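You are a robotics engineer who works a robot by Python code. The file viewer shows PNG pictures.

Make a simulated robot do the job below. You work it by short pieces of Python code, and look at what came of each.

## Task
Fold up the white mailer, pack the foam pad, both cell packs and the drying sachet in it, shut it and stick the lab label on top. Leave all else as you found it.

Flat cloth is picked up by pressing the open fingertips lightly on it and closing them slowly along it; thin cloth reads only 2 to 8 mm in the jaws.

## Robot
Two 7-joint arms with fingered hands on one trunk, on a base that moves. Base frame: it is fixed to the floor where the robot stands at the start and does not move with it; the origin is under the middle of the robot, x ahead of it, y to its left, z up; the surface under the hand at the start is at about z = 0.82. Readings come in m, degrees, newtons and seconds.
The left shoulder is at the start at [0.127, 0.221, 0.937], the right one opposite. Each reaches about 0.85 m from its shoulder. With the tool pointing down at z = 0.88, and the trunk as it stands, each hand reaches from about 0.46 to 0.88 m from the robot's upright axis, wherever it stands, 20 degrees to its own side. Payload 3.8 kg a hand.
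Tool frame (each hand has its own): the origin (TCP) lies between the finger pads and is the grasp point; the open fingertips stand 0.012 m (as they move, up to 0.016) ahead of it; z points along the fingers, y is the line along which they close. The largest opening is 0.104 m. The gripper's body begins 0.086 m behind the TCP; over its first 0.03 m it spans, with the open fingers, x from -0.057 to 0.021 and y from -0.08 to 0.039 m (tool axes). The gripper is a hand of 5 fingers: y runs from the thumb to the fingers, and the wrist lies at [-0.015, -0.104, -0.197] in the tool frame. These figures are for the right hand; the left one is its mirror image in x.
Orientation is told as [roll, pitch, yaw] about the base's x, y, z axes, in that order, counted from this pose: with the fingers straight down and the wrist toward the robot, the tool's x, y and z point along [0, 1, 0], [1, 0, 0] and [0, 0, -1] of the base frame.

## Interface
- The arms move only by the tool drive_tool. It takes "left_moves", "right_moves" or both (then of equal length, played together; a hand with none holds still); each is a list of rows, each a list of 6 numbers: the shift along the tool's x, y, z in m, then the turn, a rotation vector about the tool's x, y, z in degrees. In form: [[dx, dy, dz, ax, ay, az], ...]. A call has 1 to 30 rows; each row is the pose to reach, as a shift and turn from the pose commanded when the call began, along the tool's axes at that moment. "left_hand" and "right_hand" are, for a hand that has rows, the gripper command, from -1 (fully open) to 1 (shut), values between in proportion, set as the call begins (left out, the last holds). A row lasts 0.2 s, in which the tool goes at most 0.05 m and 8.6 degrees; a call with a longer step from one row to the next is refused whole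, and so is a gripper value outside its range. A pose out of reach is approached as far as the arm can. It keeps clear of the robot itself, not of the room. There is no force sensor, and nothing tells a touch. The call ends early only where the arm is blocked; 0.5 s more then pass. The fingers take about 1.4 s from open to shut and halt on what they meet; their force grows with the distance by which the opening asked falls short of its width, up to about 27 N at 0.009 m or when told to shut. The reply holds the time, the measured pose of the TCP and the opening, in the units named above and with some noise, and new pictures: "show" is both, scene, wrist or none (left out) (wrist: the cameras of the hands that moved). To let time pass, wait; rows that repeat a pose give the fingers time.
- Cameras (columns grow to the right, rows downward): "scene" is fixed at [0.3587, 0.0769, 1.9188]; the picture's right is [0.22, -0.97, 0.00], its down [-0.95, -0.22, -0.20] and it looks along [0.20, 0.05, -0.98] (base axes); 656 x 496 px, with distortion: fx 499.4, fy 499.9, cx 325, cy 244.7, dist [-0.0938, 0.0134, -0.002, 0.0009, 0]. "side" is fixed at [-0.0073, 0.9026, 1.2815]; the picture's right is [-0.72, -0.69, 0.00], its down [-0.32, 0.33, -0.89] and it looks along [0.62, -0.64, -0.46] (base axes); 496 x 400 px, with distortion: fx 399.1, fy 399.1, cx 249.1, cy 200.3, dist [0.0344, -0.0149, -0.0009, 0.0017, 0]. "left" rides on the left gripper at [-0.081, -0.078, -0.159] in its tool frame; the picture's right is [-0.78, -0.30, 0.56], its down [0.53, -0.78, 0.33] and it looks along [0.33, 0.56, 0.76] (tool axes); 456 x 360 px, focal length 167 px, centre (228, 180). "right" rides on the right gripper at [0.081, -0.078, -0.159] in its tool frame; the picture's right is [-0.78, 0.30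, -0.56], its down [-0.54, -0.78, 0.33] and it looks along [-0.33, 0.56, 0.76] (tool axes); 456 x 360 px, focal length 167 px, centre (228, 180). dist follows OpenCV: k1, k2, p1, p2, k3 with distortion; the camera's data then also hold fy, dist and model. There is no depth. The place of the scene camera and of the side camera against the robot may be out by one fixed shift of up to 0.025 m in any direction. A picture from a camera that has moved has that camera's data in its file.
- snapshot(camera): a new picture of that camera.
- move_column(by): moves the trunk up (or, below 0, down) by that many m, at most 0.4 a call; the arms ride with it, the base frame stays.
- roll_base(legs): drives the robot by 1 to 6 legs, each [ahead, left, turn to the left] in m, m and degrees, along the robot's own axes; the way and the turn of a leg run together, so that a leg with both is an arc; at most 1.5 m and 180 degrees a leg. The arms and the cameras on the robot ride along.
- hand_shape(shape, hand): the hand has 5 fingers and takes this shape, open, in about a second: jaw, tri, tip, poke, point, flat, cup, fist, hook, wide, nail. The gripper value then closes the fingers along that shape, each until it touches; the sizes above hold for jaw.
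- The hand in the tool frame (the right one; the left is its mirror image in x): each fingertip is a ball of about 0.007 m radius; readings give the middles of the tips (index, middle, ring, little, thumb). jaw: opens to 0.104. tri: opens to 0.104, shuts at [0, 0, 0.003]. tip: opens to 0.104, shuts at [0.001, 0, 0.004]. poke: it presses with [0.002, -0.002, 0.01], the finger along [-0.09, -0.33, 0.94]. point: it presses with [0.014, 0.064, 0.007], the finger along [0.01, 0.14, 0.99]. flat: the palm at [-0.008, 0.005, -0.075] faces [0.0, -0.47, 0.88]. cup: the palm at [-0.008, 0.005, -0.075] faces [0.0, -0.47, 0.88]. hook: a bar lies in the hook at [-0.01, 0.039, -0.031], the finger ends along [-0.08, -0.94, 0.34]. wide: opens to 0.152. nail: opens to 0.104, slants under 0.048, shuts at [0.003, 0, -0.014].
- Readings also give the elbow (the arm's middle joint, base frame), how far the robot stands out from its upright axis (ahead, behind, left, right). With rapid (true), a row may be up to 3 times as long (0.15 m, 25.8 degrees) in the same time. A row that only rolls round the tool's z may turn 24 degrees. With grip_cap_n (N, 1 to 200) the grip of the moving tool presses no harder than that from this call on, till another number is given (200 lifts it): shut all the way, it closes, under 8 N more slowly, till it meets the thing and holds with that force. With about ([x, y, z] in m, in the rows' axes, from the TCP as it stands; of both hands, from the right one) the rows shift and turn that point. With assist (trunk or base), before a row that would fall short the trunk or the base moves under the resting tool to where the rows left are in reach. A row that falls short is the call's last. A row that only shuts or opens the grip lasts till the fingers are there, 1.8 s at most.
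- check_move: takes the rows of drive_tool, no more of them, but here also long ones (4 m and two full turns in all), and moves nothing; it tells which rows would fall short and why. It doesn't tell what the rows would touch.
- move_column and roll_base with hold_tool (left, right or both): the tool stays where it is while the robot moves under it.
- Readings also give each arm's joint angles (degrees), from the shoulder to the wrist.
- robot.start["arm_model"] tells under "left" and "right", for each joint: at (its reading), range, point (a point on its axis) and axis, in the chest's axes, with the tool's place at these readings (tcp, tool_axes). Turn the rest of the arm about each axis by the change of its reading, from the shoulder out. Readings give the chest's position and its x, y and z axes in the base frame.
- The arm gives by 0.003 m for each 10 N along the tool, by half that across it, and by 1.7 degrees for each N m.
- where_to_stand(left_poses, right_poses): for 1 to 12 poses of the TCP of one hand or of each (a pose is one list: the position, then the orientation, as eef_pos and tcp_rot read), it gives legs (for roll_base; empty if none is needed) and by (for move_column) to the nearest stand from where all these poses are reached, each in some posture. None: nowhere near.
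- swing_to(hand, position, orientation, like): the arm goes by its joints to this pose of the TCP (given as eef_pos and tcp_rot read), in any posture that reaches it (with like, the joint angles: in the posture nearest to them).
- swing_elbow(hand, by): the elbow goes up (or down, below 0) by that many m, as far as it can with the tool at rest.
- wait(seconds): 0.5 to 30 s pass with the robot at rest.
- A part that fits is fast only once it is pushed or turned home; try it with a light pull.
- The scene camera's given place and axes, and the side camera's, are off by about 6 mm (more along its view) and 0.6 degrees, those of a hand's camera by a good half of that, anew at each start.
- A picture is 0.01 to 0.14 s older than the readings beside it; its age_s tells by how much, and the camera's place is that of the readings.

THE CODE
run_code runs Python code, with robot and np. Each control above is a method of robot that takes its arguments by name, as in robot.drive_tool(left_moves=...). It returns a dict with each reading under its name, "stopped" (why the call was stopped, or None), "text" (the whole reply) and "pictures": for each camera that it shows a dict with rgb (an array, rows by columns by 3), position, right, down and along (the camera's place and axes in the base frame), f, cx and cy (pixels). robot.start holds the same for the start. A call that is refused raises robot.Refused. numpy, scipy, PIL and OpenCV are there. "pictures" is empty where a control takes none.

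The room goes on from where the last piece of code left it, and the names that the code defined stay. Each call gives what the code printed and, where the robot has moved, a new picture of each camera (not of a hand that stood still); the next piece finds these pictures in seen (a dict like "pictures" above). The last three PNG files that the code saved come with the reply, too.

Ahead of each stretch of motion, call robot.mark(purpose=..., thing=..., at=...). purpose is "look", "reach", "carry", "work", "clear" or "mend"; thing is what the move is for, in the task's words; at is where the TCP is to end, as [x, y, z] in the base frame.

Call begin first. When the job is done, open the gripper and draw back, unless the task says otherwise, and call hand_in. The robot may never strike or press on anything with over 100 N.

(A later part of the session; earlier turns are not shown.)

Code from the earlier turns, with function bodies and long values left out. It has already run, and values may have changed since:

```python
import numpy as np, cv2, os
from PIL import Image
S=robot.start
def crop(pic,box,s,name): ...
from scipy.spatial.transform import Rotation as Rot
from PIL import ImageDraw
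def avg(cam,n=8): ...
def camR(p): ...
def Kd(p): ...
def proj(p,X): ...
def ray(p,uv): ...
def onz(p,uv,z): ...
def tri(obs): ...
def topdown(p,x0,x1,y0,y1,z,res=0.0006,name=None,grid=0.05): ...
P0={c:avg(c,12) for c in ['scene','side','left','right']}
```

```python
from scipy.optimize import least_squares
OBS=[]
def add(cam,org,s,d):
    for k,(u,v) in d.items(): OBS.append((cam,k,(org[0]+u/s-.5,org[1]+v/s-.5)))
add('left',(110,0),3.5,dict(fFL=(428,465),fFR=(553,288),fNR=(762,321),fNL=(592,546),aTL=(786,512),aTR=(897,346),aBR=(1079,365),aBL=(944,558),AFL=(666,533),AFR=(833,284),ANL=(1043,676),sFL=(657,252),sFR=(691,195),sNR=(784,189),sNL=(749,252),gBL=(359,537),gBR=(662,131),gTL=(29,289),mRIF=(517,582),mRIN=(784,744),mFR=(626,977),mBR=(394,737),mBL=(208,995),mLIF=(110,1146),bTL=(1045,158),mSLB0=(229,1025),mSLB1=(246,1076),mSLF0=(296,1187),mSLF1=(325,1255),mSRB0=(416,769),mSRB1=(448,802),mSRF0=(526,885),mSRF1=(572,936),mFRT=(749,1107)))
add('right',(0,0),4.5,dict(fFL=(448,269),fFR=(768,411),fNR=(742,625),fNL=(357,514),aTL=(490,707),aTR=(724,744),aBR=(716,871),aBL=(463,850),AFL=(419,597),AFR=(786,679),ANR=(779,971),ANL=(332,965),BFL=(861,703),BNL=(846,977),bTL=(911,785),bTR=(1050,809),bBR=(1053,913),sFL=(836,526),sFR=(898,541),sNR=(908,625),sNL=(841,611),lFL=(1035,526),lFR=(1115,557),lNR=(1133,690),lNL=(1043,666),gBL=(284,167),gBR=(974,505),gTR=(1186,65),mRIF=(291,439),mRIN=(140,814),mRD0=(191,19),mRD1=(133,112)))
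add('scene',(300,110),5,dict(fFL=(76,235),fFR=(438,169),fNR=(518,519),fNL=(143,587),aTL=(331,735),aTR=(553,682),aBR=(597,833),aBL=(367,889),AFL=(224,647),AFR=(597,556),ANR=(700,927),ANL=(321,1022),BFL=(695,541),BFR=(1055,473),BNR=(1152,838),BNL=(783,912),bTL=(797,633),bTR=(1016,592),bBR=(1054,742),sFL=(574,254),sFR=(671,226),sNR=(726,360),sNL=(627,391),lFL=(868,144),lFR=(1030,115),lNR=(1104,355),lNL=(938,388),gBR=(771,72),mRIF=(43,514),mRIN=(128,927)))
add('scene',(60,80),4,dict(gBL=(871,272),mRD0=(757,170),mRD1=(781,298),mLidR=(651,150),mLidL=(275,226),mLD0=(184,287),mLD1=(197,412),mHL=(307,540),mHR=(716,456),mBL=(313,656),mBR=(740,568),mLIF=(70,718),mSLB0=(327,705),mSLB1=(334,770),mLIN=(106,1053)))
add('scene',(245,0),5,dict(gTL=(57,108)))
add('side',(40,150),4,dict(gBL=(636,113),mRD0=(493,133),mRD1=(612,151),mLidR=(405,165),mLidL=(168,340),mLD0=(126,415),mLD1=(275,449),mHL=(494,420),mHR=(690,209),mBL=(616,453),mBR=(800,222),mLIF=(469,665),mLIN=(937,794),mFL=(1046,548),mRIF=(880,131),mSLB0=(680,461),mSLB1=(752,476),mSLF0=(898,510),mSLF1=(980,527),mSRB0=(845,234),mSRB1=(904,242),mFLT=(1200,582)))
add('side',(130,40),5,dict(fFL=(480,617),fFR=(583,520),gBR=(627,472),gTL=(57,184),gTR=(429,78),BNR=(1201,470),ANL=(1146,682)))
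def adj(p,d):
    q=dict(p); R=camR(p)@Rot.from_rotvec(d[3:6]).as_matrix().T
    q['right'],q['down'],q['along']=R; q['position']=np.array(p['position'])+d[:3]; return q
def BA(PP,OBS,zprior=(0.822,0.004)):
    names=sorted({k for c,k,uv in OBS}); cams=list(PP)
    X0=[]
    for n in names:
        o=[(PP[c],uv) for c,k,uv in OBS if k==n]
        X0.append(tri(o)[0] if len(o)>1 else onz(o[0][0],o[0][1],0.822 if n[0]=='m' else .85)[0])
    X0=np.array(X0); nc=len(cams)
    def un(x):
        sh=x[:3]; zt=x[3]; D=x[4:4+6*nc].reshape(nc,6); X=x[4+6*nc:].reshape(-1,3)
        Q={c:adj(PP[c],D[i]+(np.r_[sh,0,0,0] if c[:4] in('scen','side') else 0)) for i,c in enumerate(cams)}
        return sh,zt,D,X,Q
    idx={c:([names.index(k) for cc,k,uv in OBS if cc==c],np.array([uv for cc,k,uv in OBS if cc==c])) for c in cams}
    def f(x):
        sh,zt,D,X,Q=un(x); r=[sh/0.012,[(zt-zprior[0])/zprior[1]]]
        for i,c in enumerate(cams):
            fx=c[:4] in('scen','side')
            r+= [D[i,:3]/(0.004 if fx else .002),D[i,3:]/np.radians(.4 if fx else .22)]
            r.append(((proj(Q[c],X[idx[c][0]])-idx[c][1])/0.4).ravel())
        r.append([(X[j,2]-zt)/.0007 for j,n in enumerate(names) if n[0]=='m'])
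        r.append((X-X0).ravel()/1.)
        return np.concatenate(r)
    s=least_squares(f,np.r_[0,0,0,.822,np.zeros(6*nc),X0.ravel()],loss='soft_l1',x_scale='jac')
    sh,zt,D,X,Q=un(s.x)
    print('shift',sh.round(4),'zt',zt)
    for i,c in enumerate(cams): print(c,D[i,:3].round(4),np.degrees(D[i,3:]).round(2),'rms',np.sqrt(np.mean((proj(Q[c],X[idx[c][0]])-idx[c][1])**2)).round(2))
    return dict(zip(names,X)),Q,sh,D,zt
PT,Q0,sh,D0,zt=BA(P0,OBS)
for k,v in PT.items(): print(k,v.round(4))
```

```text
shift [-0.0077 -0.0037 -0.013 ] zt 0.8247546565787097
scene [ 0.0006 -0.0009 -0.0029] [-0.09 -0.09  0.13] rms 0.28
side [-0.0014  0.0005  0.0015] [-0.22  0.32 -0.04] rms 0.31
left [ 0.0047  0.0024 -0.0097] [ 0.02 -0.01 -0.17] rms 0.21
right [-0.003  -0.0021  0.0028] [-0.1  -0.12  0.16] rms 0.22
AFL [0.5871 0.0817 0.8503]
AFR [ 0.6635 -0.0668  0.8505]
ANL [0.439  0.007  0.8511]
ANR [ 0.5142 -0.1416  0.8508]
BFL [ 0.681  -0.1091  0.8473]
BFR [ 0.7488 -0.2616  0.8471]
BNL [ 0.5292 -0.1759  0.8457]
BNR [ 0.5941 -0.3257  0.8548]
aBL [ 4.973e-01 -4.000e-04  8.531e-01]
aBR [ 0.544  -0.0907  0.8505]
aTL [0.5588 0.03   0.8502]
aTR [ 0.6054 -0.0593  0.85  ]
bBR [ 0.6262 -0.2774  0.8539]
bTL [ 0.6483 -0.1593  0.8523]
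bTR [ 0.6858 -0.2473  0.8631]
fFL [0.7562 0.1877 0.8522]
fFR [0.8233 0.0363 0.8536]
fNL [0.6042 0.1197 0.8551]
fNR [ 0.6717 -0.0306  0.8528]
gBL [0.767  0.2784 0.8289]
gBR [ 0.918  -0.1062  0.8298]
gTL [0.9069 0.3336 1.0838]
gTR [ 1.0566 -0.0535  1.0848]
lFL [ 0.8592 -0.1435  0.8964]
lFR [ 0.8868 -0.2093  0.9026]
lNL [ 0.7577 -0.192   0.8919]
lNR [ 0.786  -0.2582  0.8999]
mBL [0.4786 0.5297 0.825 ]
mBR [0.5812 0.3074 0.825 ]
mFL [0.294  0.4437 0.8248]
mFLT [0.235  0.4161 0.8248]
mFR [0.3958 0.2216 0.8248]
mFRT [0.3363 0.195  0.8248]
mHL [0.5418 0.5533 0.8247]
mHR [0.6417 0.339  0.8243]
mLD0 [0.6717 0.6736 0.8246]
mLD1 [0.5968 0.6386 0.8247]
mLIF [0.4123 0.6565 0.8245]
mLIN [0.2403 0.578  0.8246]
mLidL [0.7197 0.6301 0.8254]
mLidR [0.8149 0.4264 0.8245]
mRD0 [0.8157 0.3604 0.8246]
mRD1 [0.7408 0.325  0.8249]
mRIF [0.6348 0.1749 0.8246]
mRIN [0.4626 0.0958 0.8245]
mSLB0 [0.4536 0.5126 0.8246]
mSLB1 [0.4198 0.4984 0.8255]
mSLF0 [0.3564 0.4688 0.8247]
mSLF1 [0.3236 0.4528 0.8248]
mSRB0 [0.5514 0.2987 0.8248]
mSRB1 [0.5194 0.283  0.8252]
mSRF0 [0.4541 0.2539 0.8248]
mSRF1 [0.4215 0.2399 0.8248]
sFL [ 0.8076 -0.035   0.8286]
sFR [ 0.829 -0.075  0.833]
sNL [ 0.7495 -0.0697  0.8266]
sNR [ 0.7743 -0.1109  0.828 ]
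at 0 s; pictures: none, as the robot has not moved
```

```python
C0=(PT['mBL']+PT['mBR']+PT['mFL']+PT['mFR'])/4
d=(PT['mBL']+PT['mBR']-PT['mFL']-PT['mFR']); a1=np.arctan2(d[1],d[0])
d=(PT['mBL']-PT['mBR']+PT['mFL']-PT['mFR']); a2=np.arctan2(d[1],d[0])-np.pi/2
print(C0,np.degrees([a1,a2]))
TH=(a1+a2)/2
def Rz(a): return Rot.from_euler('z',a).as_matrix()
# work frame W: origin below the blank's base centre at the start, u to the back, v to the left, z as base frame
WO=np.array([C0[0],C0[1],0]); WR=Rz(TH)
def w2b(p): return np.asarray(p,float)@WR.T+WO
def b2w(p): return (np.asarray(p,float)-WO)@WR
def camW(p):
    q=dict(p); q['position']=b2w(p['position'])
    for k in('right','down','along'): q[k]=np.array(p[k])@WR
    return q
for k,v in PT.items(): print(k,b2w(v).round(4),end='; ')
topdown(camW(Q0['side']),-0.22,0.46,-0.3,0.3,zt,0.0005,'a.png')
topdown(camW(Q0['left']),-0.22,0.2,-0.3,0.3,zt,0.0005,'b.png')
I=Image.new('RGB',(1400,700))
I.paste(Image.fromarray(P0['left']['rgb']).crop((220,245,270,295)).resize((700,700),Image.BICUBIC),(0,0))
I.paste(Image.fromarray(P0['left']['rgb']).crop((180,145,230,195)).resize((700,700),Image.BICUBIC),(700,0)); I.save('c.png')
```

```text
[0.43738249 0.37558702 0.82487397] [24.91612415 24.69476813]
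AFL [ 0.0126 -0.3296  0.8503]; AFR [ 0.0196 -0.4965  0.8505]; ANL [-0.1531 -0.3353  0.8511]; ANR [-0.1473 -0.5017  0.8508]; BFL [ 0.0178 -0.5422  0.8473]; BFR [ 0.0154 -0.709   0.8471]; BNL [-0.1481 -0.5391  0.8457]; BNR [-0.1519 -0.7023  0.8548]; aBL [-0.1033 -0.3664  0.8531]; aBR [-0.0988 -0.468   0.8505]; aTL [-0.0348 -0.3646  0.8502]; aTR [-0.0299 -0.4653  0.85  ]; bBR [-0.1025 -0.672   0.8539]; bTL [-0.0329 -0.574   0.8523]; bTR [-0.0358 -0.6696  0.8631]; fFL [ 0.2105 -0.3043  0.8522]; fFR [ 0.208  -0.4699  0.8536]; fNL [ 0.0441 -0.3022  0.8551]; fNR [ 0.0423 -0.467   0.8528]; gBL [ 0.2584 -0.2265  0.8289]; gBR [ 0.2342 -0.639   0.8298]; gTL [ 0.4086 -0.2351  1.0838]; gTR [ 0.382  -0.6493  1.0848]; lFL [ 0.1652 -0.6482  0.8964]; lFR [ 0.1626 -0.7195  0.9026]; lNL [ 0.0526 -0.6496  0.8919]; lNR [ 0.0506 -0.7215  0.8999]; mBL [0.1021 0.1226 0.825 ]; mBR [ 0.1019 -0.1222  0.825 ]; mFL [-0.1016  0.1219  0.8248]; mFLT [-0.1668  0.1217  0.8248]; mFR [-0.1024 -0.1223  0.8248]; mFRT [-0.1675 -0.1215  0.8248]; mHL [0.1694 0.1175 0.8247]; mHR [ 0.1701 -0.119   0.8243]; mLD0 [0.3377 0.1722 0.8246]; mLD1 [0.255  0.1718 0.8247]; mLIF [0.0951 0.2655 0.8245]; mLIN [-0.094   0.2665  0.8246]; mLidL [0.363  0.1126 0.8254]; mLidR [ 0.364  -0.1122  0.8245]; mRD0 [ 0.337  -0.1725  0.8246]; mRD1 [ 0.2542 -0.1732  0.8249]; mRIF [ 0.0951 -0.265   0.8246]; mRIN [-0.0945 -0.2646  0.8245]; mSLB0 [0.0722 0.1176 0.8246]; mSLB1 [0.0355 0.1189 0.8255]; mSLF0 [-0.0344  0.1186  0.8247]; mSLF1 [-0.0709  0.1178  0.8248]; mSRB0 [ 0.0712 -0.1176  0.8248]; mSRB1 [ 0.0356 -0.1184  0.8252]; mSRF0 [-0.0359 -0.1175  0.8248]; mSRF1 [-0.0713 -0.1165  0.8248]; sFL [ 0.1638 -0.528   0.8286]; sFR [ 0.1665 -0.5733  0.833 ]; sNL [ 0.0965 -0.5352  0.8266]; sNR [ 0.1017 -0.5829  0.828 ];
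at 0 s; pictures: a.png, b.png, c.png
```

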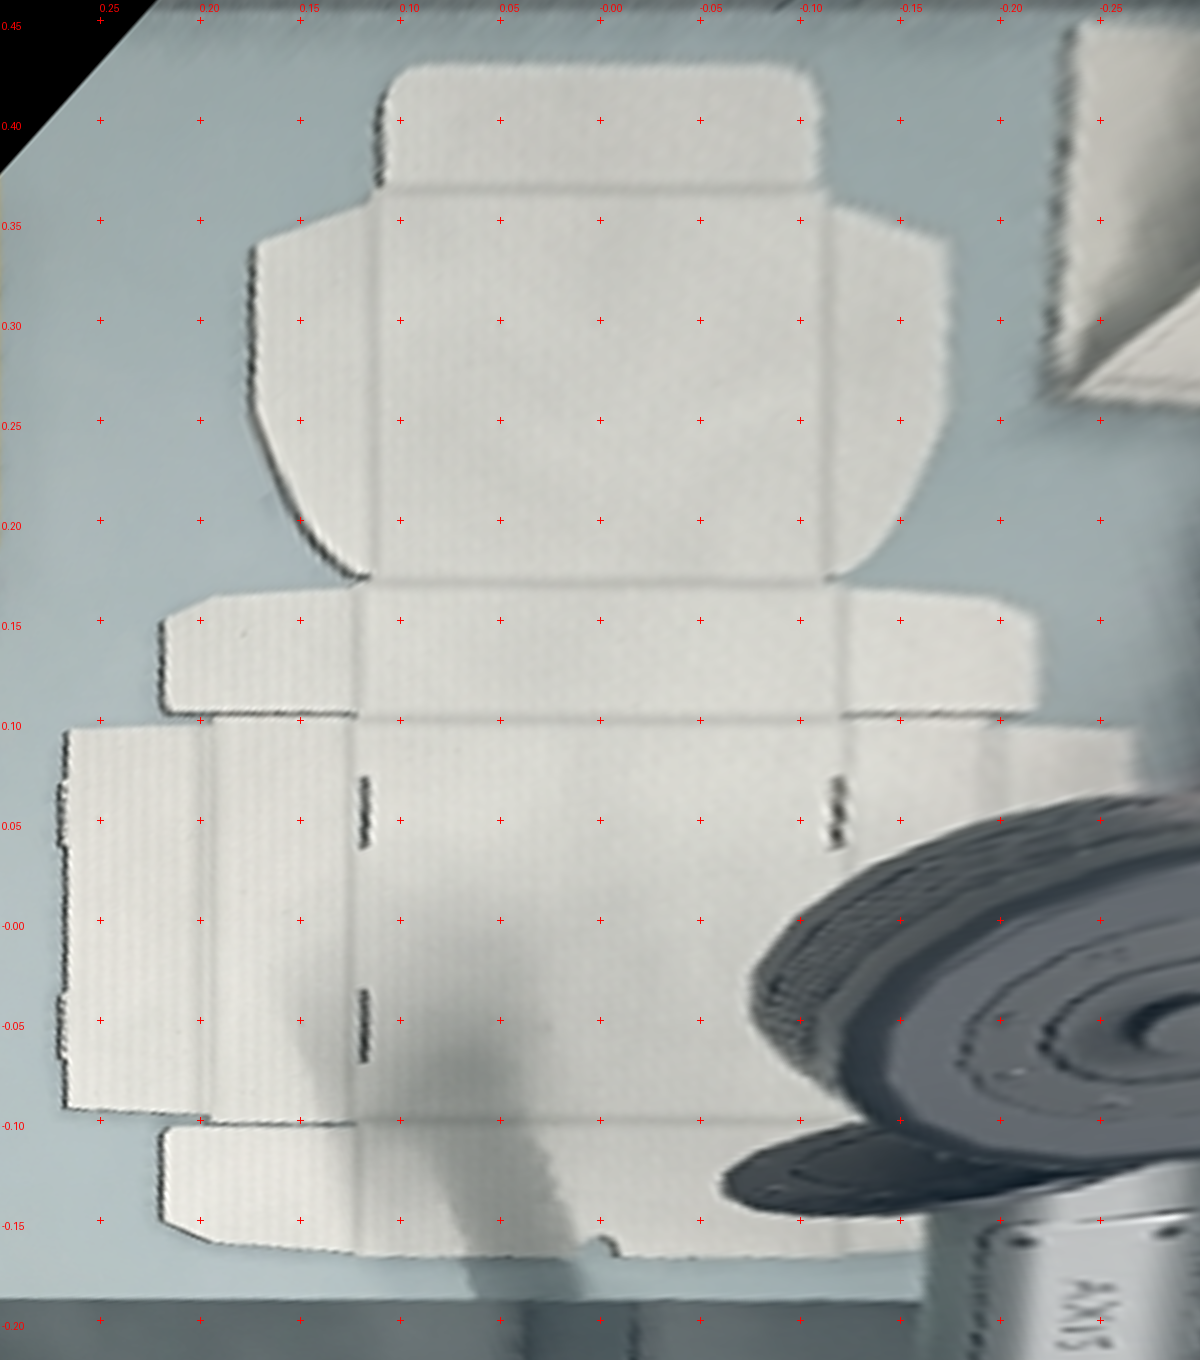

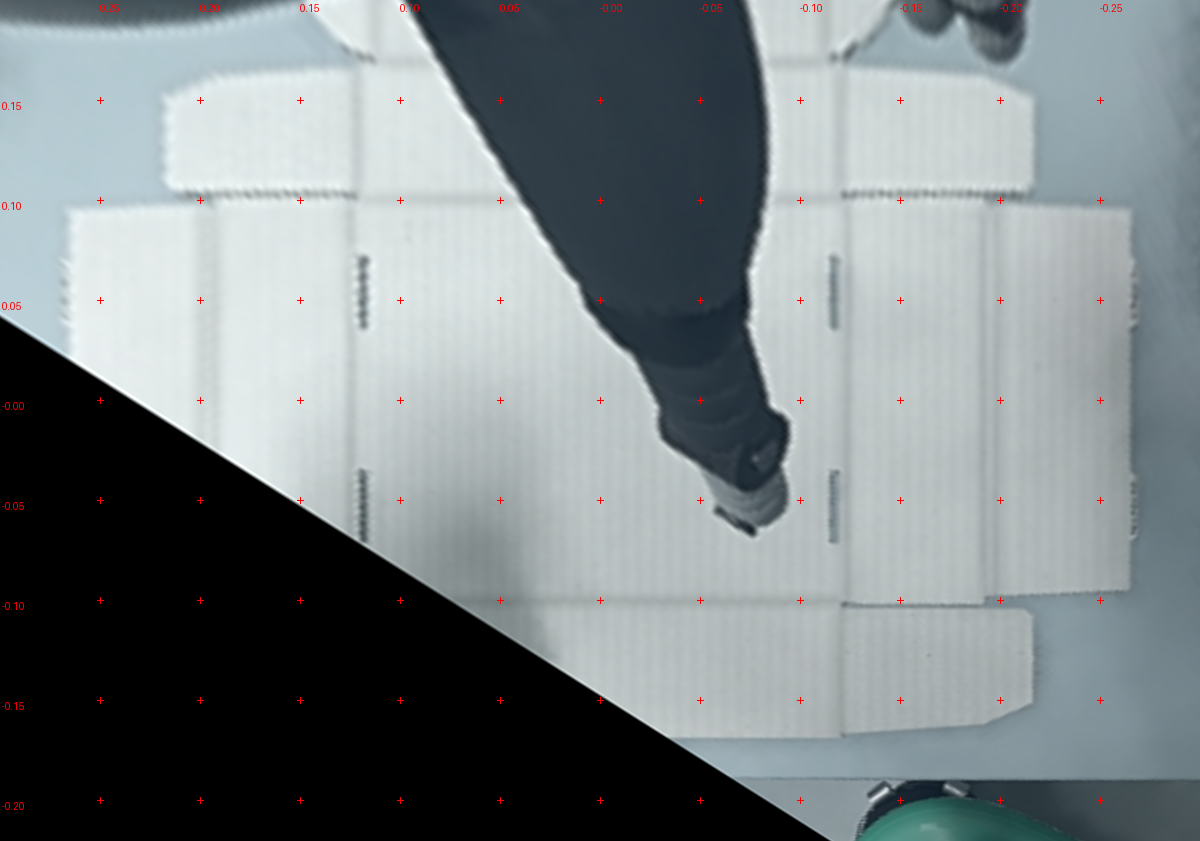

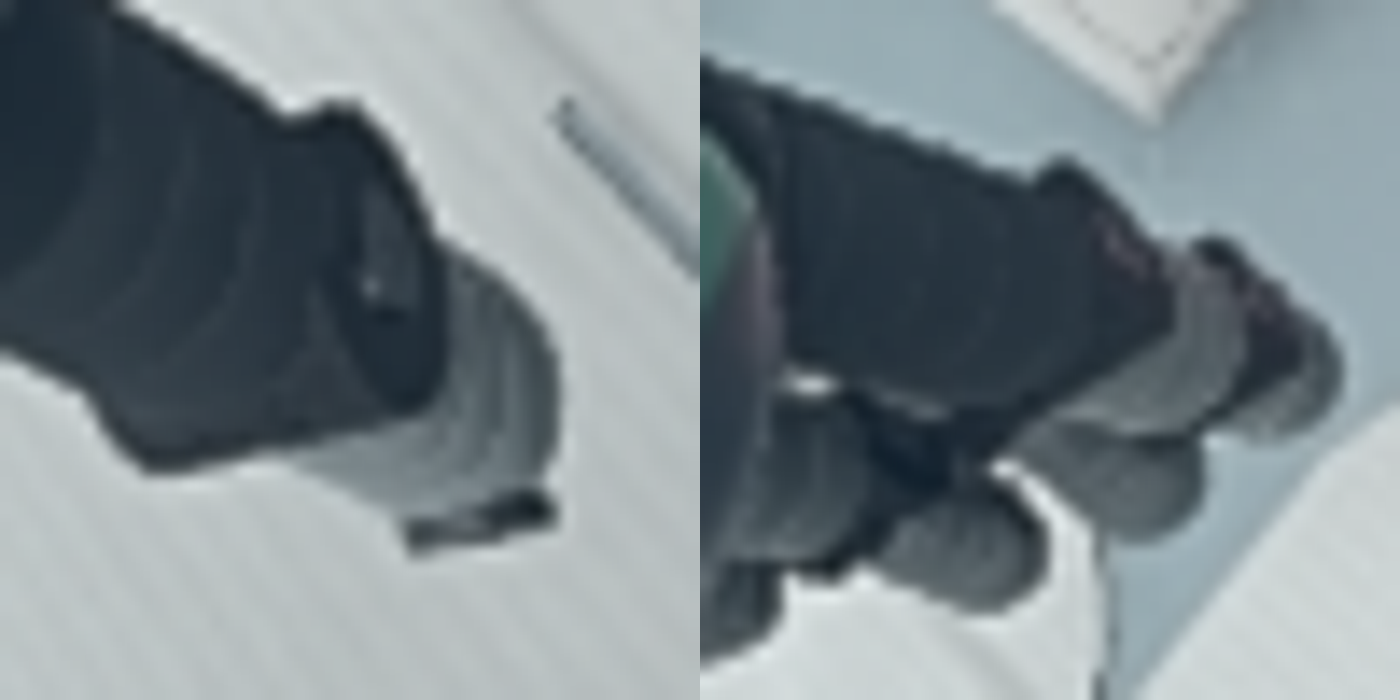

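```python
AM=S['arm_model']
R0=np.array([[0,1,0],[1,0,0],[0,0,-1.]]).T
def rpy2R(r): return Rot.from_euler('xyz',r,degrees=True).as_matrix()@R0
def R2rpy(R): return Rot.from_matrix(R@R0.T).as_euler('xyz',degrees=True)
def fk(h,q,full=False):
    m=AM[h]; R=np.eye(3); t=np.zeros(3); pts=[]; axs=[]
    for i in range(7):
        a=np.array(m['axis'][i]); a=a/np.linalg.norm(a); p=np.array(m['point'][i])
        pts.append(R@p+t); axs.append(R@a)
        Ri=Rot.from_rotvec(a*np.radians(q[i]-m['at'][i])).as_matrix()
        t=R@(p-Ri@p)+t; R=R@Ri
    P=R@np.array(m['tcp'])+t; Rt=R@np.array(m['tool_axes']).T
    return (P,Rt,np.array(pts),np.array(axs)) if full else (P,Rt)
def ik(h,P,R,chest,q0=None,n=60):
    # P,R, chest=(pos,Rot) all in the same frame
    Pc=chest[1].T@(P-chest[0]); Rc=chest[1].T@R
    rg=np.array(AM[h]['range']); mid=rg.mean(1); half=(rg[:,1]-rg[:,0])/2
    q=np.array(q0 if q0 is not None else [40,35,-20,90,60,-40,30],float)
    for it in range(n):
        p,r,pts,axs=fk(h,q,True)
        e=np.r_[Pc-p,0.3*Rot.from_matrix(Rc@r.T).as_rotvec()]
        J=np.r_[np.cross(axs,p-pts).T,0.3*axs.T]
        Jp=J.T@np.linalg.inv(J@J.T+1e-4*np.eye(6))
        x=(q-mid)/half; g=-(x**3)*0.25*(it<n-10)
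        dq=Jp@e+(np.eye(7)-Jp@J)@g
        dq*=min(1,0.3/max(1e-9,np.abs(dq).max()))
        q=np.clip(q+np.degrees(dq),rg[:,0],rg[:,1])
    p,r,pts,axs=fk(h,q,True)
    err=np.linalg.norm(np.r_[Pc-p,0.3*Rot.from_matrix(Rc@r.T).as_rotvec()])
    return q,err,np.min(np.minimum(q-rg[:,0],rg[:,1]-q)),chest[1]@pts[3]+chest[0]
for h in('left','right'):
    p,r,pts,axs=fk(h,S[h+'_joint angles'],True); Rc=np.array(S['chest axes']).T
    print(Rc@p+S['chest position'],S[h+'_eef_pos'],R2rpy(Rc@r))
print(robot.snapshot(camera='left').keys(), robot.snapshot(camera='left')['text'])
print('robot in W',b2w([0,0,0]),'cams',b2w(Q0['scene']['position']),b2w(Q0['side']['position']))
for n,uv in dict(cabTL=(460,415),cabTR=(575,392),cabL=(478,496)).items():
    print(n,[b2w(onz(Q0['scene'],uv,z)[0]).round(3) for z in(.4,.6,.75)])
X,e=tri([(Q0['scene'],(460,415)),(Q0['right'],(153,316))]); print('cab corner',b2w(X),e)
crop(P0['scene'],(200,300,656,496),3,'a.png'); crop(P0['right'],(0,220,456,360),3,'b.png'); crop(P0['side'],(300,0,496,400),3,'c.png')
```

```text
[0.47224616 0.19257559 1.02056742] [0.473, 0.192, 1.0202] [-0.01926331  0.096979    0.07034246]
[ 0.4844642  -0.14948631  1.07024042] [0.4846, -0.149, 1.0696] [-0.02611377  0.04253943 -0.09343757]
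dict_keys(['stopped', 'text', 'taken', 'pictures']) taken
robot in W [-0.5546017  -0.15743572  0.        ] cams [-0.20507554 -0.23927771  1.902912  ] [-0.19210756  0.66581831  1.27000881]
cabTL [array([-0.478, -0.588,  0.4  ]), array([-0.442, -0.542,  0.6  ]), array([-0.414, -0.507,  0.75 ])]
cabTR [array([-0.493, -0.945,  0.4  ]), array([-0.454, -0.851,  0.6  ]), array([-0.426, -0.781,  0.75 ])]
cabL [array([-0.712, -0.585,  0.4  ]), array([-0.644, -0.539,  0.6  ]), array([-0.594, -0.505,  0.75 ])]
cab corner [-0.51531142 -0.63445475  0.19309254] [0.0018, 0.0018]
at 0 s; pictures: a.png, b.png, c.png
```

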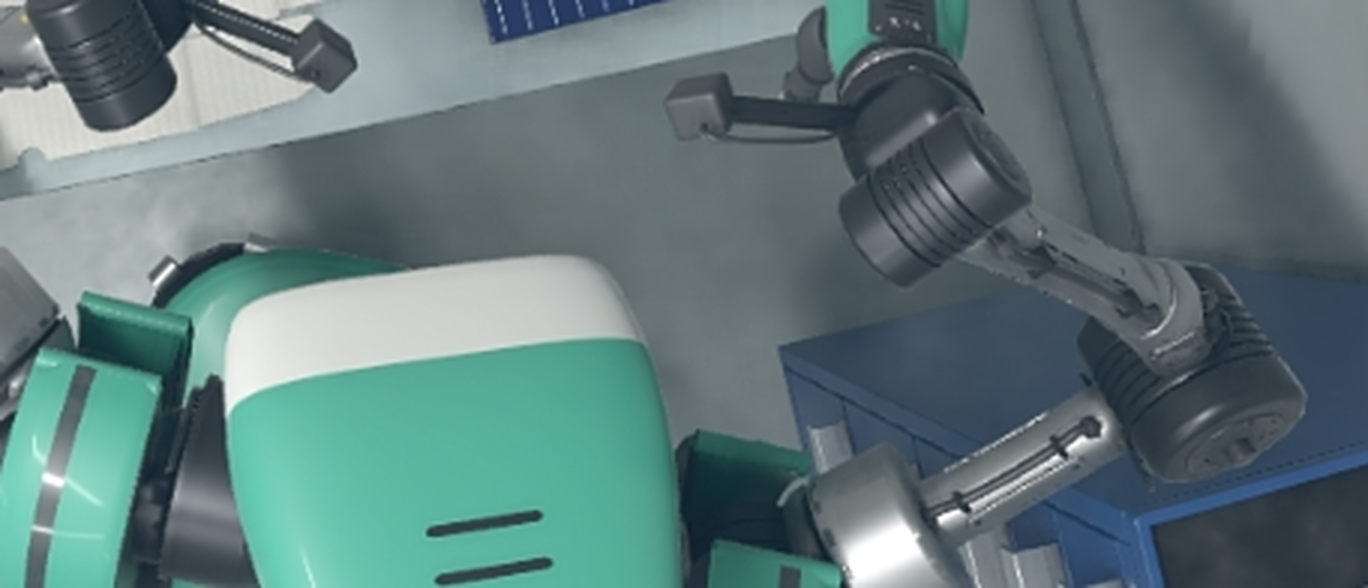

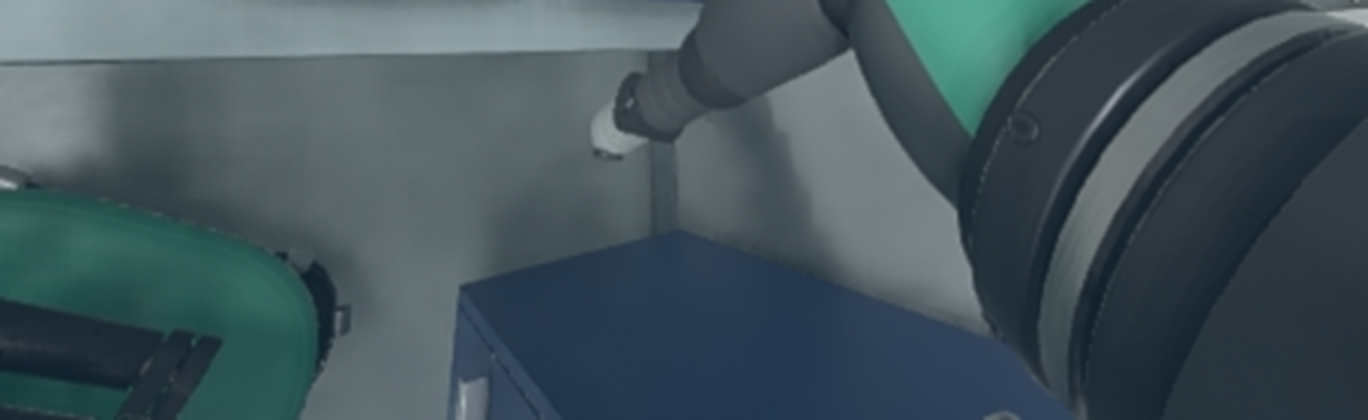

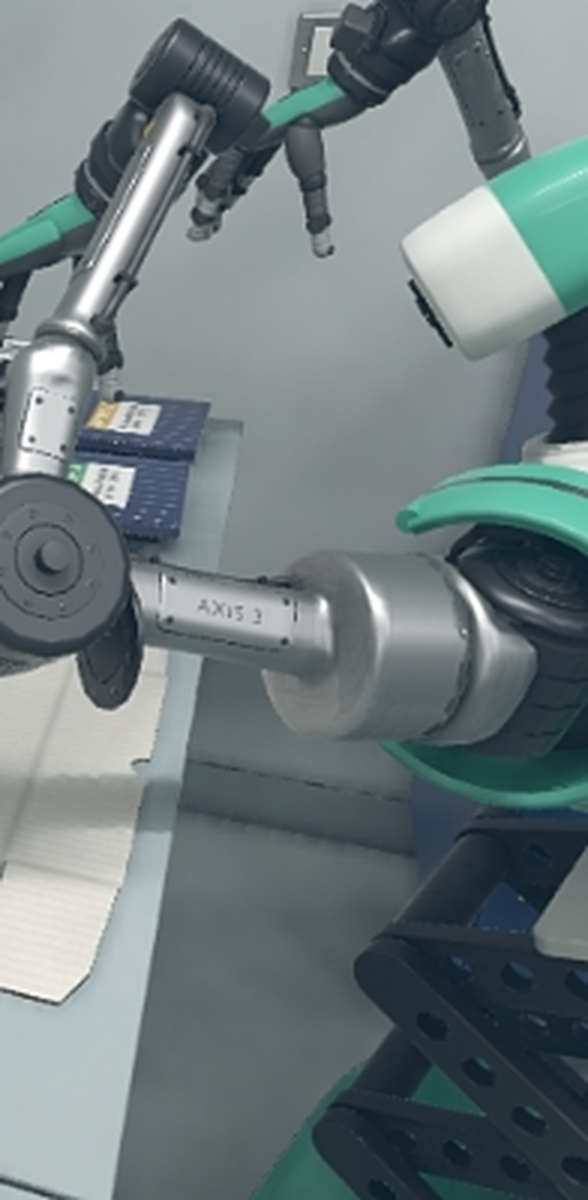

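```python
ST=dict(S)
def upd(r):
    global ST
    for k,v in r.items():
        if k!='pictures': ST[k]=v
    return r
def meas(h):
    return b2w(ST[h+'_eef_pos']), WR.T@rpy2R(ST[h+'_tcp_rot'])
def chestW():
    return b2w(ST['chest position']), WR.T@np.array(ST['chest axes']).T
robot.mark(purpose='reach',thing='white mailer',at=[0.473,0.192,1.02])
r=upd(robot.move_column(by=0.26,hold_tool='both')); print(r['text'])
```

```text
time: 4.5
left_eef_pos: [0.4717, 0.1925, 1.0193]
left_tcp_rot: [0.0, 0.1, 0.0]
left_width: 0.1037
left_shape: jaw
left_fingertips: [[-0.0062, 0.0569, 0.0027], [0.011, 0.0591, 0.0035], [0.0274, 0.0603, -0.0003], [0.0423, 0.0568, -0.0192], [-0.0006, -0.0587, 0.0016]]
left_joint angles: [80.4, 64.9, -79.2, 124.7, 52.5, -74.0, 63.2]
left_elbow: [0.1776, 0.4735, 1.2075]
right_eef_pos: [0.4847, -0.1494, 1.068]
right_tcp_rot: [0.0, 0.1, -0.2]
right_width: 0.1037
right_shape: jaw
right_fingertips: [[0.0064, 0.0588, 0.0027], [-0.0108, 0.0588, 0.0043], [-0.0285, 0.0588, -0.0006], [-0.0429, 0.0576, -0.0186], [-0.0003, -0.0588, 0.0023]]
right_joint angles: [95.5, 56.2, -86.8, 120.8, 59.9, -78.2, 67.2]
right_elbow: [0.2123, -0.4478, 1.2441]
trunk travel left (down, up): [-0.31, 0.146]
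robot x, y, heading: [0.0022, 0.0027, -0.1]
stands out: [0.561, 0.316, 0.541, 0.512]
chest position: [-0.0129, 0.0009, 1.2377]
chest axes: [[0.9982, 0.0, -0.0594], [0.0, 1.0, 0.0], [0.0594, 0.0, 0.9982]]
at 5 s; pictures: scene, side
```

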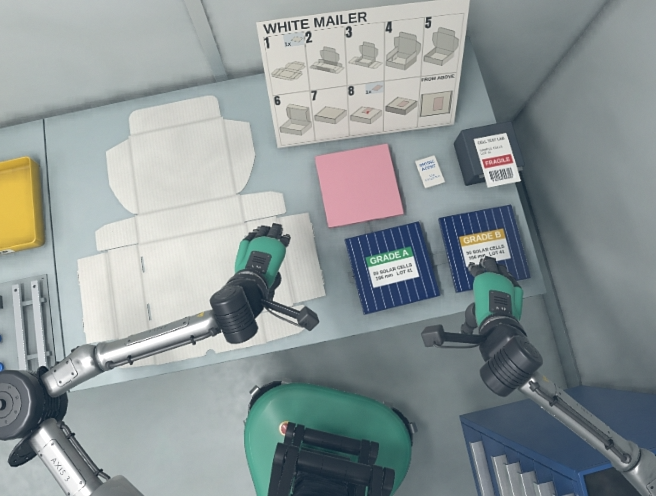

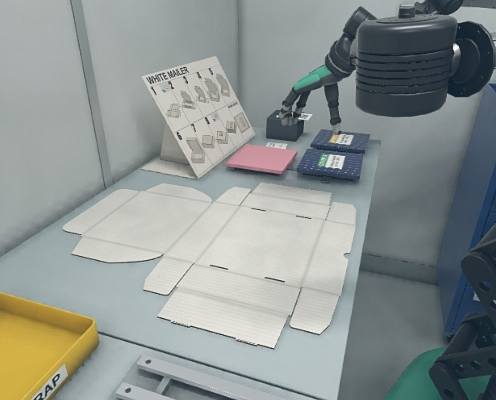

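```python
def ori(yaw=0,tilt=0,lean=0):
    # tool down, y along +u; tilt>0: z swings toward +y (wrist lower); lean: about the horizontal line of y; yaw about the vertical
    return Rz(np.radians(yaw))@Rot.from_euler('x',lean,degrees=True).as_matrix()@Rot.from_euler('y',-tilt,degrees=True).as_matrix()@R0
print(ori(0,25).round(2))
for uv in[(250,390),(283,382),(412,420),(400,480)]: print(onz(Q0['scene'],uv,0.25).round(3))
Rch=np.array(ST['chest axes']).T; pch=np.array(ST['chest position'])
poses={'front nail':((-.15,-.07,.83),ori(0,25)),'front over':((-.06,-.07,.87),ori(0,0)),'side nail':((0,-.25,.83),ori(90,25)),'side nail45':((0,-.25,.83),ori(90,45)),'side top':((0,-.12,.97),ori(90,25)),'side pinch':((0,-.12,.84),ori(90,0)),'hold':((-.02,-.06,.83),ori(90,0)),'flap nail':((.26,-.16,.83),ori(90,25)),'flap nail60':((.22,-.15,.83),ori(60,25)),'lid up':((.08,-.15,.98),ori(90,60,0)),'lid top':((.1,-.05,1.1),ori(0,45))}
for du in(-.46,-.50,-.555):
    print('stand',du)
    for n,(p,R) in poses.items():
        q,e,m,el=ik('right',np.array(p),R,(pch+[du,0,0],Rch),ST['right_joint angles']); print('  %-12s'%n,q.round(0),round(e,4),round(m),el.round(2))
P1={c:avg(c,10) for c in['scene','side']}
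crop(P1['side'],(215,95,385,195),8,'a.png')
```

```text
[[ 0.    0.91  0.42]
 [ 1.    0.    0.  ]
 [ 0.    0.42 -0.91]]
[[0.167 0.275 0.25 ]]
[[0.216 0.177 0.25 ]]
[[ 0.192 -0.253  0.25 ]]
[[ 0.003 -0.254  0.25 ]]
stand -0.46
  front nail   [-12.  36. -55. 129. -52. -66.  76.] 0.0 15 [-0.48 -0.37  0.99]
  front over   [ 36.  40. -64. 124.  12. -86.  69.] 0.0 20 [-0.29 -0.39  1.04]
  side nail    [ 29.  38. -21.  61. 105. -88. -99.] 0.0 27 [-0.3  -0.39  1.04]
  side nail45  [  38.   27.   -7.   32.  102. -106. -114.] 0.0 9 [-0.26 -0.35  1.04]
  side top     [ 35.  42. -29.  92. 107. -76. -68.] 0.0 39 [-0.29 -0.4   1.05]
  side pinch   [ 44.  41. -54.  87.  87. -68. -62.] 0.0 47 [-0.27 -0.39  1.07]
  hold         [ 44.  36. -58.  90.  82. -64. -54.] 0.0 51 [-0.26 -0.37  1.06]
  flap nail    [  72.    9.  -56.    2.  119.  -85. -112.] 0.1391 0 [-0.16 -0.24  1.14]
  flap nail60  [  63.    9.  -19.    9.   91.  -60. -100.] 0.0226 7 [-0.17 -0.26  1.11]
  lid up       [  46.   16.   -1.   40.  109. -102.  -95.] 0.0 13 [-0.22 -0.3   1.05]
  lid top      [ 40.  26. -49. 120. -21. -73.  57.] 0.0 24 [-0.26 -0.33  1.03]
stand -0.5
  front nail   [ -7.  34. -52. 126. -46. -64.  72.] 0.0 18 [-0.5  -0.36  0.98]
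  front over   [ 41.  38. -65. 117.  16. -82.  68.] 0.0 27 [-0.31 -0.38  1.05]
  side nail    [  41.   32.  -22.   45.  100.  -92. -104.] 0.0 23 [-0.3  -0.36  1.05]
  side nail45  [  56.   23.  -11.    6.   96. -107. -124.] 0.0198 4 [-0.24 -0.33  1.09]
  side top     [ 42.  36. -30.  81. 105. -80. -71.] 0.0 35 [-0.3  -0.38  1.06]
  side pinch   [ 48.  34. -53.  75.  87. -71. -67.] 0.0 44 [-0.28 -0.37  1.07]
  hold         [ 48.  31. -57.  79.  83. -66. -59.] 0.0 49 [-0.28 -0.35  1.06]
  flap nail    [  66.   17.  -57.   22.  121.  -79. -102.] 0.1746 20 [-0.21 -0.28  1.12]
  flap nail60  [  68.    6.  -36.    2.  108.  -60. -103.] 0.07 0 [-0.2  -0.24  1.13]
  lid up       [  69.   14.    1.    2.   97. -106. -111.] 0.0161 0 [-0.2  -0.29  1.14]
  lid top      [ 45.  25. -50. 112. -18. -69.  59.] 0.0 32 [-0.28 -0.32  1.04]
stand -0.555
  front nail   [  1.  31. -50. 120. -38. -62.  69.] 0.0 24 [-0.52 -0.35  0.97]
  front over   [ 47.  34. -65. 106.  20. -77.  64.] 0.0 38 [-0.34 -0.36  1.06]
  side nail    [  66.   19.  -28.    2.   93.  -95. -121.] 0.0201 0 [-0.27 -0.3   1.13]
  side nail45  [  46.   26.  -15.   28.  106.  -98. -112.] 0.0562 17 [-0.33 -0.34  1.06]
  side top     [ 52.  27. -32.  61. 102. -84. -78.] 0.0 31 [-0.31 -0.34  1.08]
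  side pinch   [ 55.  23. -50.  55.  86. -75. -76.] 0.0 40 [-0.3  -0.32  1.08]
  hold         [ 53.  21. -54.  60.  83. -70. -69.] 0.0 44 [-0.3  -0.3   1.07]
  flap nail    [  68.   15.  -57.   19.  121.  -78. -102.] 0.2216 17 [-0.26 -0.27  1.13]
  flap nail60  [ 62.  11. -44.  19. 112. -56. -93.] 0.1266 17 [-0.27 -0.26  1.1 ]
  lid up       [  63.   17.  -22.   19.  123. -100. -101.] 0.0632 15 [-0.27 -0.3   1.12]
  lid top      [ 51.  22. -51.  99. -16. -62.  61.] 0.0 45 [-0.31 -0.31  1.06]
at 5 s; pictures: a.png
```

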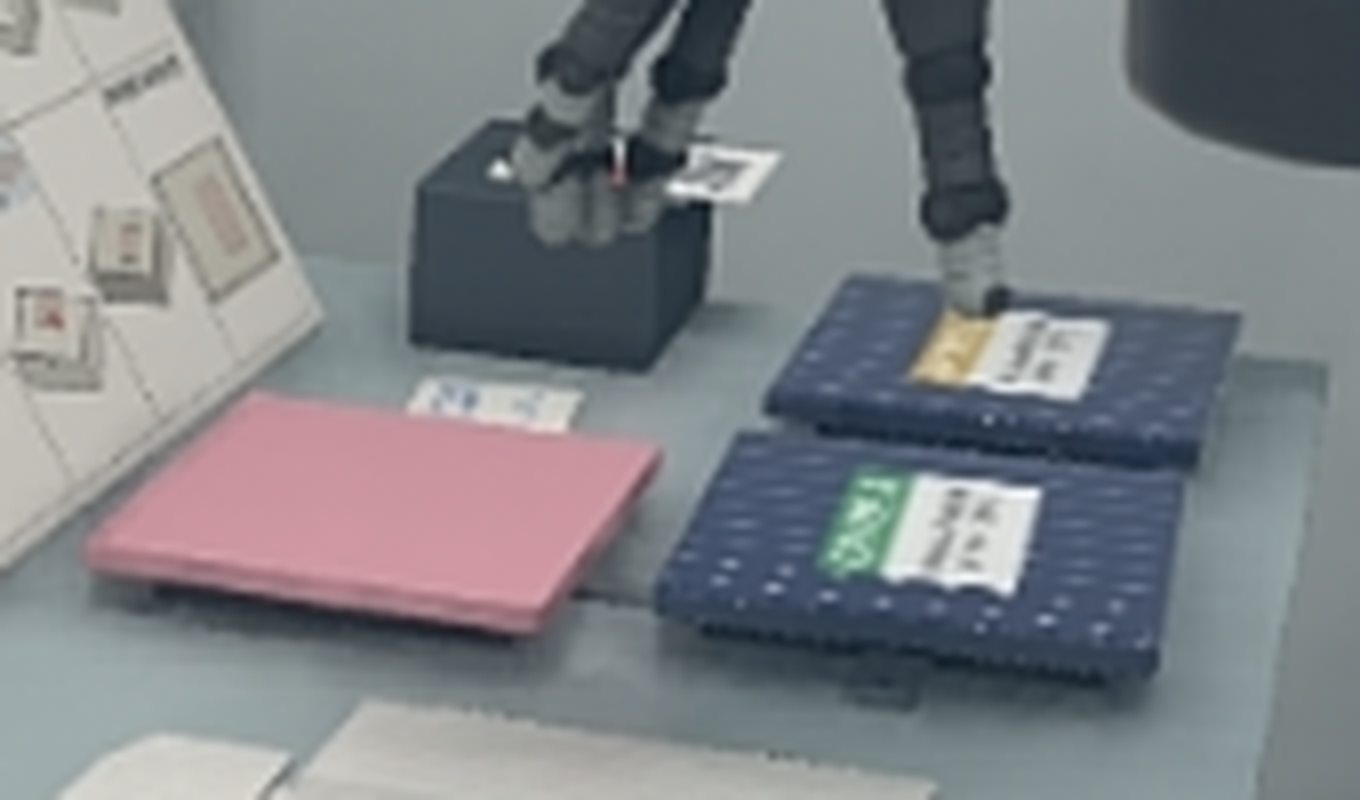

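```python
def leg_to(u,v,head=0):
    x,y,hd=ST['robot x, y, heading']; tgt=w2b([u,v,0])[:2]; dth=np.degrees(TH)+head-hd
    d=(Rz(-np.radians(hd+dth/2))@np.r_[tgt-[x,y],0])[:2]; a=np.radians(dth)/2
    if abs(a)>1e-4: d=d*a/np.sin(a)
    return [float(d[0]),float(d[1]),float(dth)]
L=leg_to(-0.47,0.0); print(L)
robot.mark(purpose='reach',thing='white mailer',at=[float(x) for x in w2b([0.0,0.19,1.02])])
r=upd(robot.roll_base(legs=[L])); print(r['text'])
print(b2w(ST['robot x, y, heading'][:2]+[0]) if isinstance(ST['robot x, y, heading'],list) else b2w(np.r_[ST['robot x, y, heading'][:2],0]), meas('left')[0],meas('right')[0])
```

```text
[0.04629987069135981, 0.17115236179843335, 24.905446140655]
time: 6.7
left_eef_pos: [0.3577, 0.5483, 1.0201]
left_tcp_rot: [-0.1, 0.0, 24.6]
left_width: 0.1037
left_shape: jaw
left_fingertips: [[-0.0062, 0.0569, 0.0027], [0.011, 0.0591, 0.0035], [0.0274, 0.0603, -0.0003], [0.0423, 0.0568, -0.0192], [-0.0006, -0.0587, 0.0016]]
left_joint angles: [80.4, 65.0, -79.1, 124.8, 52.5, -74.0, 63.2]
left_elbow: [-0.0269, 0.6771, 1.2085]
right_eef_pos: [0.5113, 0.2433, 1.0692]
right_tcp_rot: [-0.1, 0.1, 24.5]
right_width: 0.1037
right_shape: jaw
right_fingertips: [[0.0064, 0.0588, 0.0027], [-0.0108, 0.0588, 0.0043], [-0.0285, 0.0588, -0.0006], [-0.0429, 0.0576, -0.0186], [-0.0003, -0.0588, 0.0023]]
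right_joint angles: [95.6, 56.3, -86.7, 120.8, 59.9, -78.3, 67.2]
right_elbow: [0.3911, -0.142, 1.2445]
trunk travel left (down, up): [-0.308, 0.148]
robot x, y, heading: [0.0062, 0.1771, 24.5]
stands out: [0.561, 0.375, 0.543, 0.51]
chest position: [-0.0037, 0.1733, 1.2366]
chest axes: [[0.9081, 0.4145, -0.0598], [-0.4153, 0.9097, -0.0015], [0.0537, 0.0262, 0.9982]]
[-0.47467348  0.00072347  0.        ] [1.28926617e-04 1.90207932e-01 1.02010000e+00] [ 0.01159822 -0.15109313  1.0692    ]
at 7 s; pictures: scene, right, left, side
```

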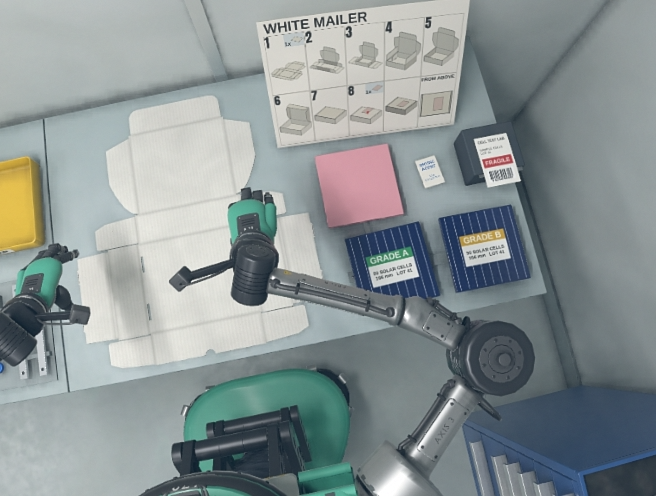

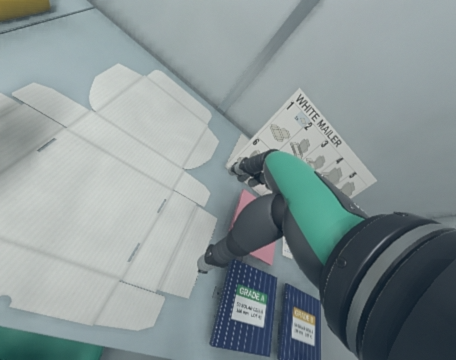

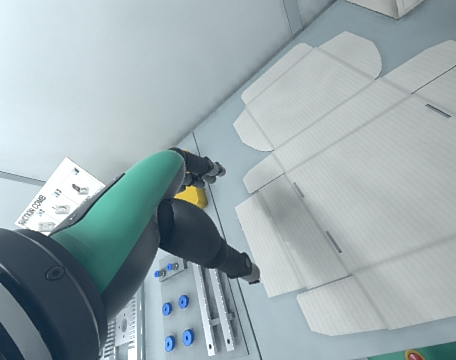

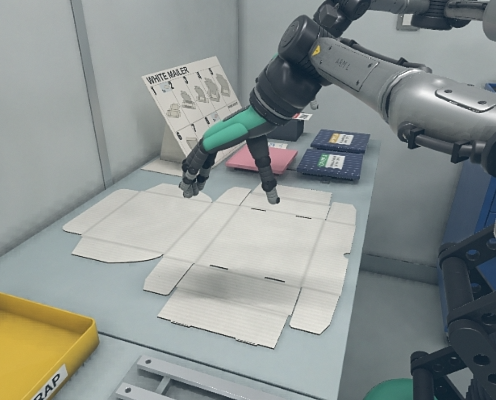

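```python
P2={c:avg(c,10) for c in['scene','side','left','right']}
robot.mark(purpose='reach',thing='white mailer front wall',at=[float(x) for x in w2b([-0.16,-0.06,0.86])])
r=upd(robot.hand_shape(shape='nail',hand='right')); print(r['right_fingertips'],r['right_width'])
crop(P2['left'],(220,20,456,350),4,'a.png'); crop(P2['right'],(0,50,300,350),4,'b.png'); crop(P2['scene'],(60,80,350,380),4,'c.png')
```

```text
[[-0.0001, 0.0576, 0.0022], [-0.0096, -0.0033, -0.0463], [-0.0249, -0.0071, -0.0534], [-0.0357, -0.0085, -0.056], [-0.0003, -0.0588, 0.0023]] 0.0975
at 8 s; pictures: scene, right, side, a.png, b.png, c.png
```

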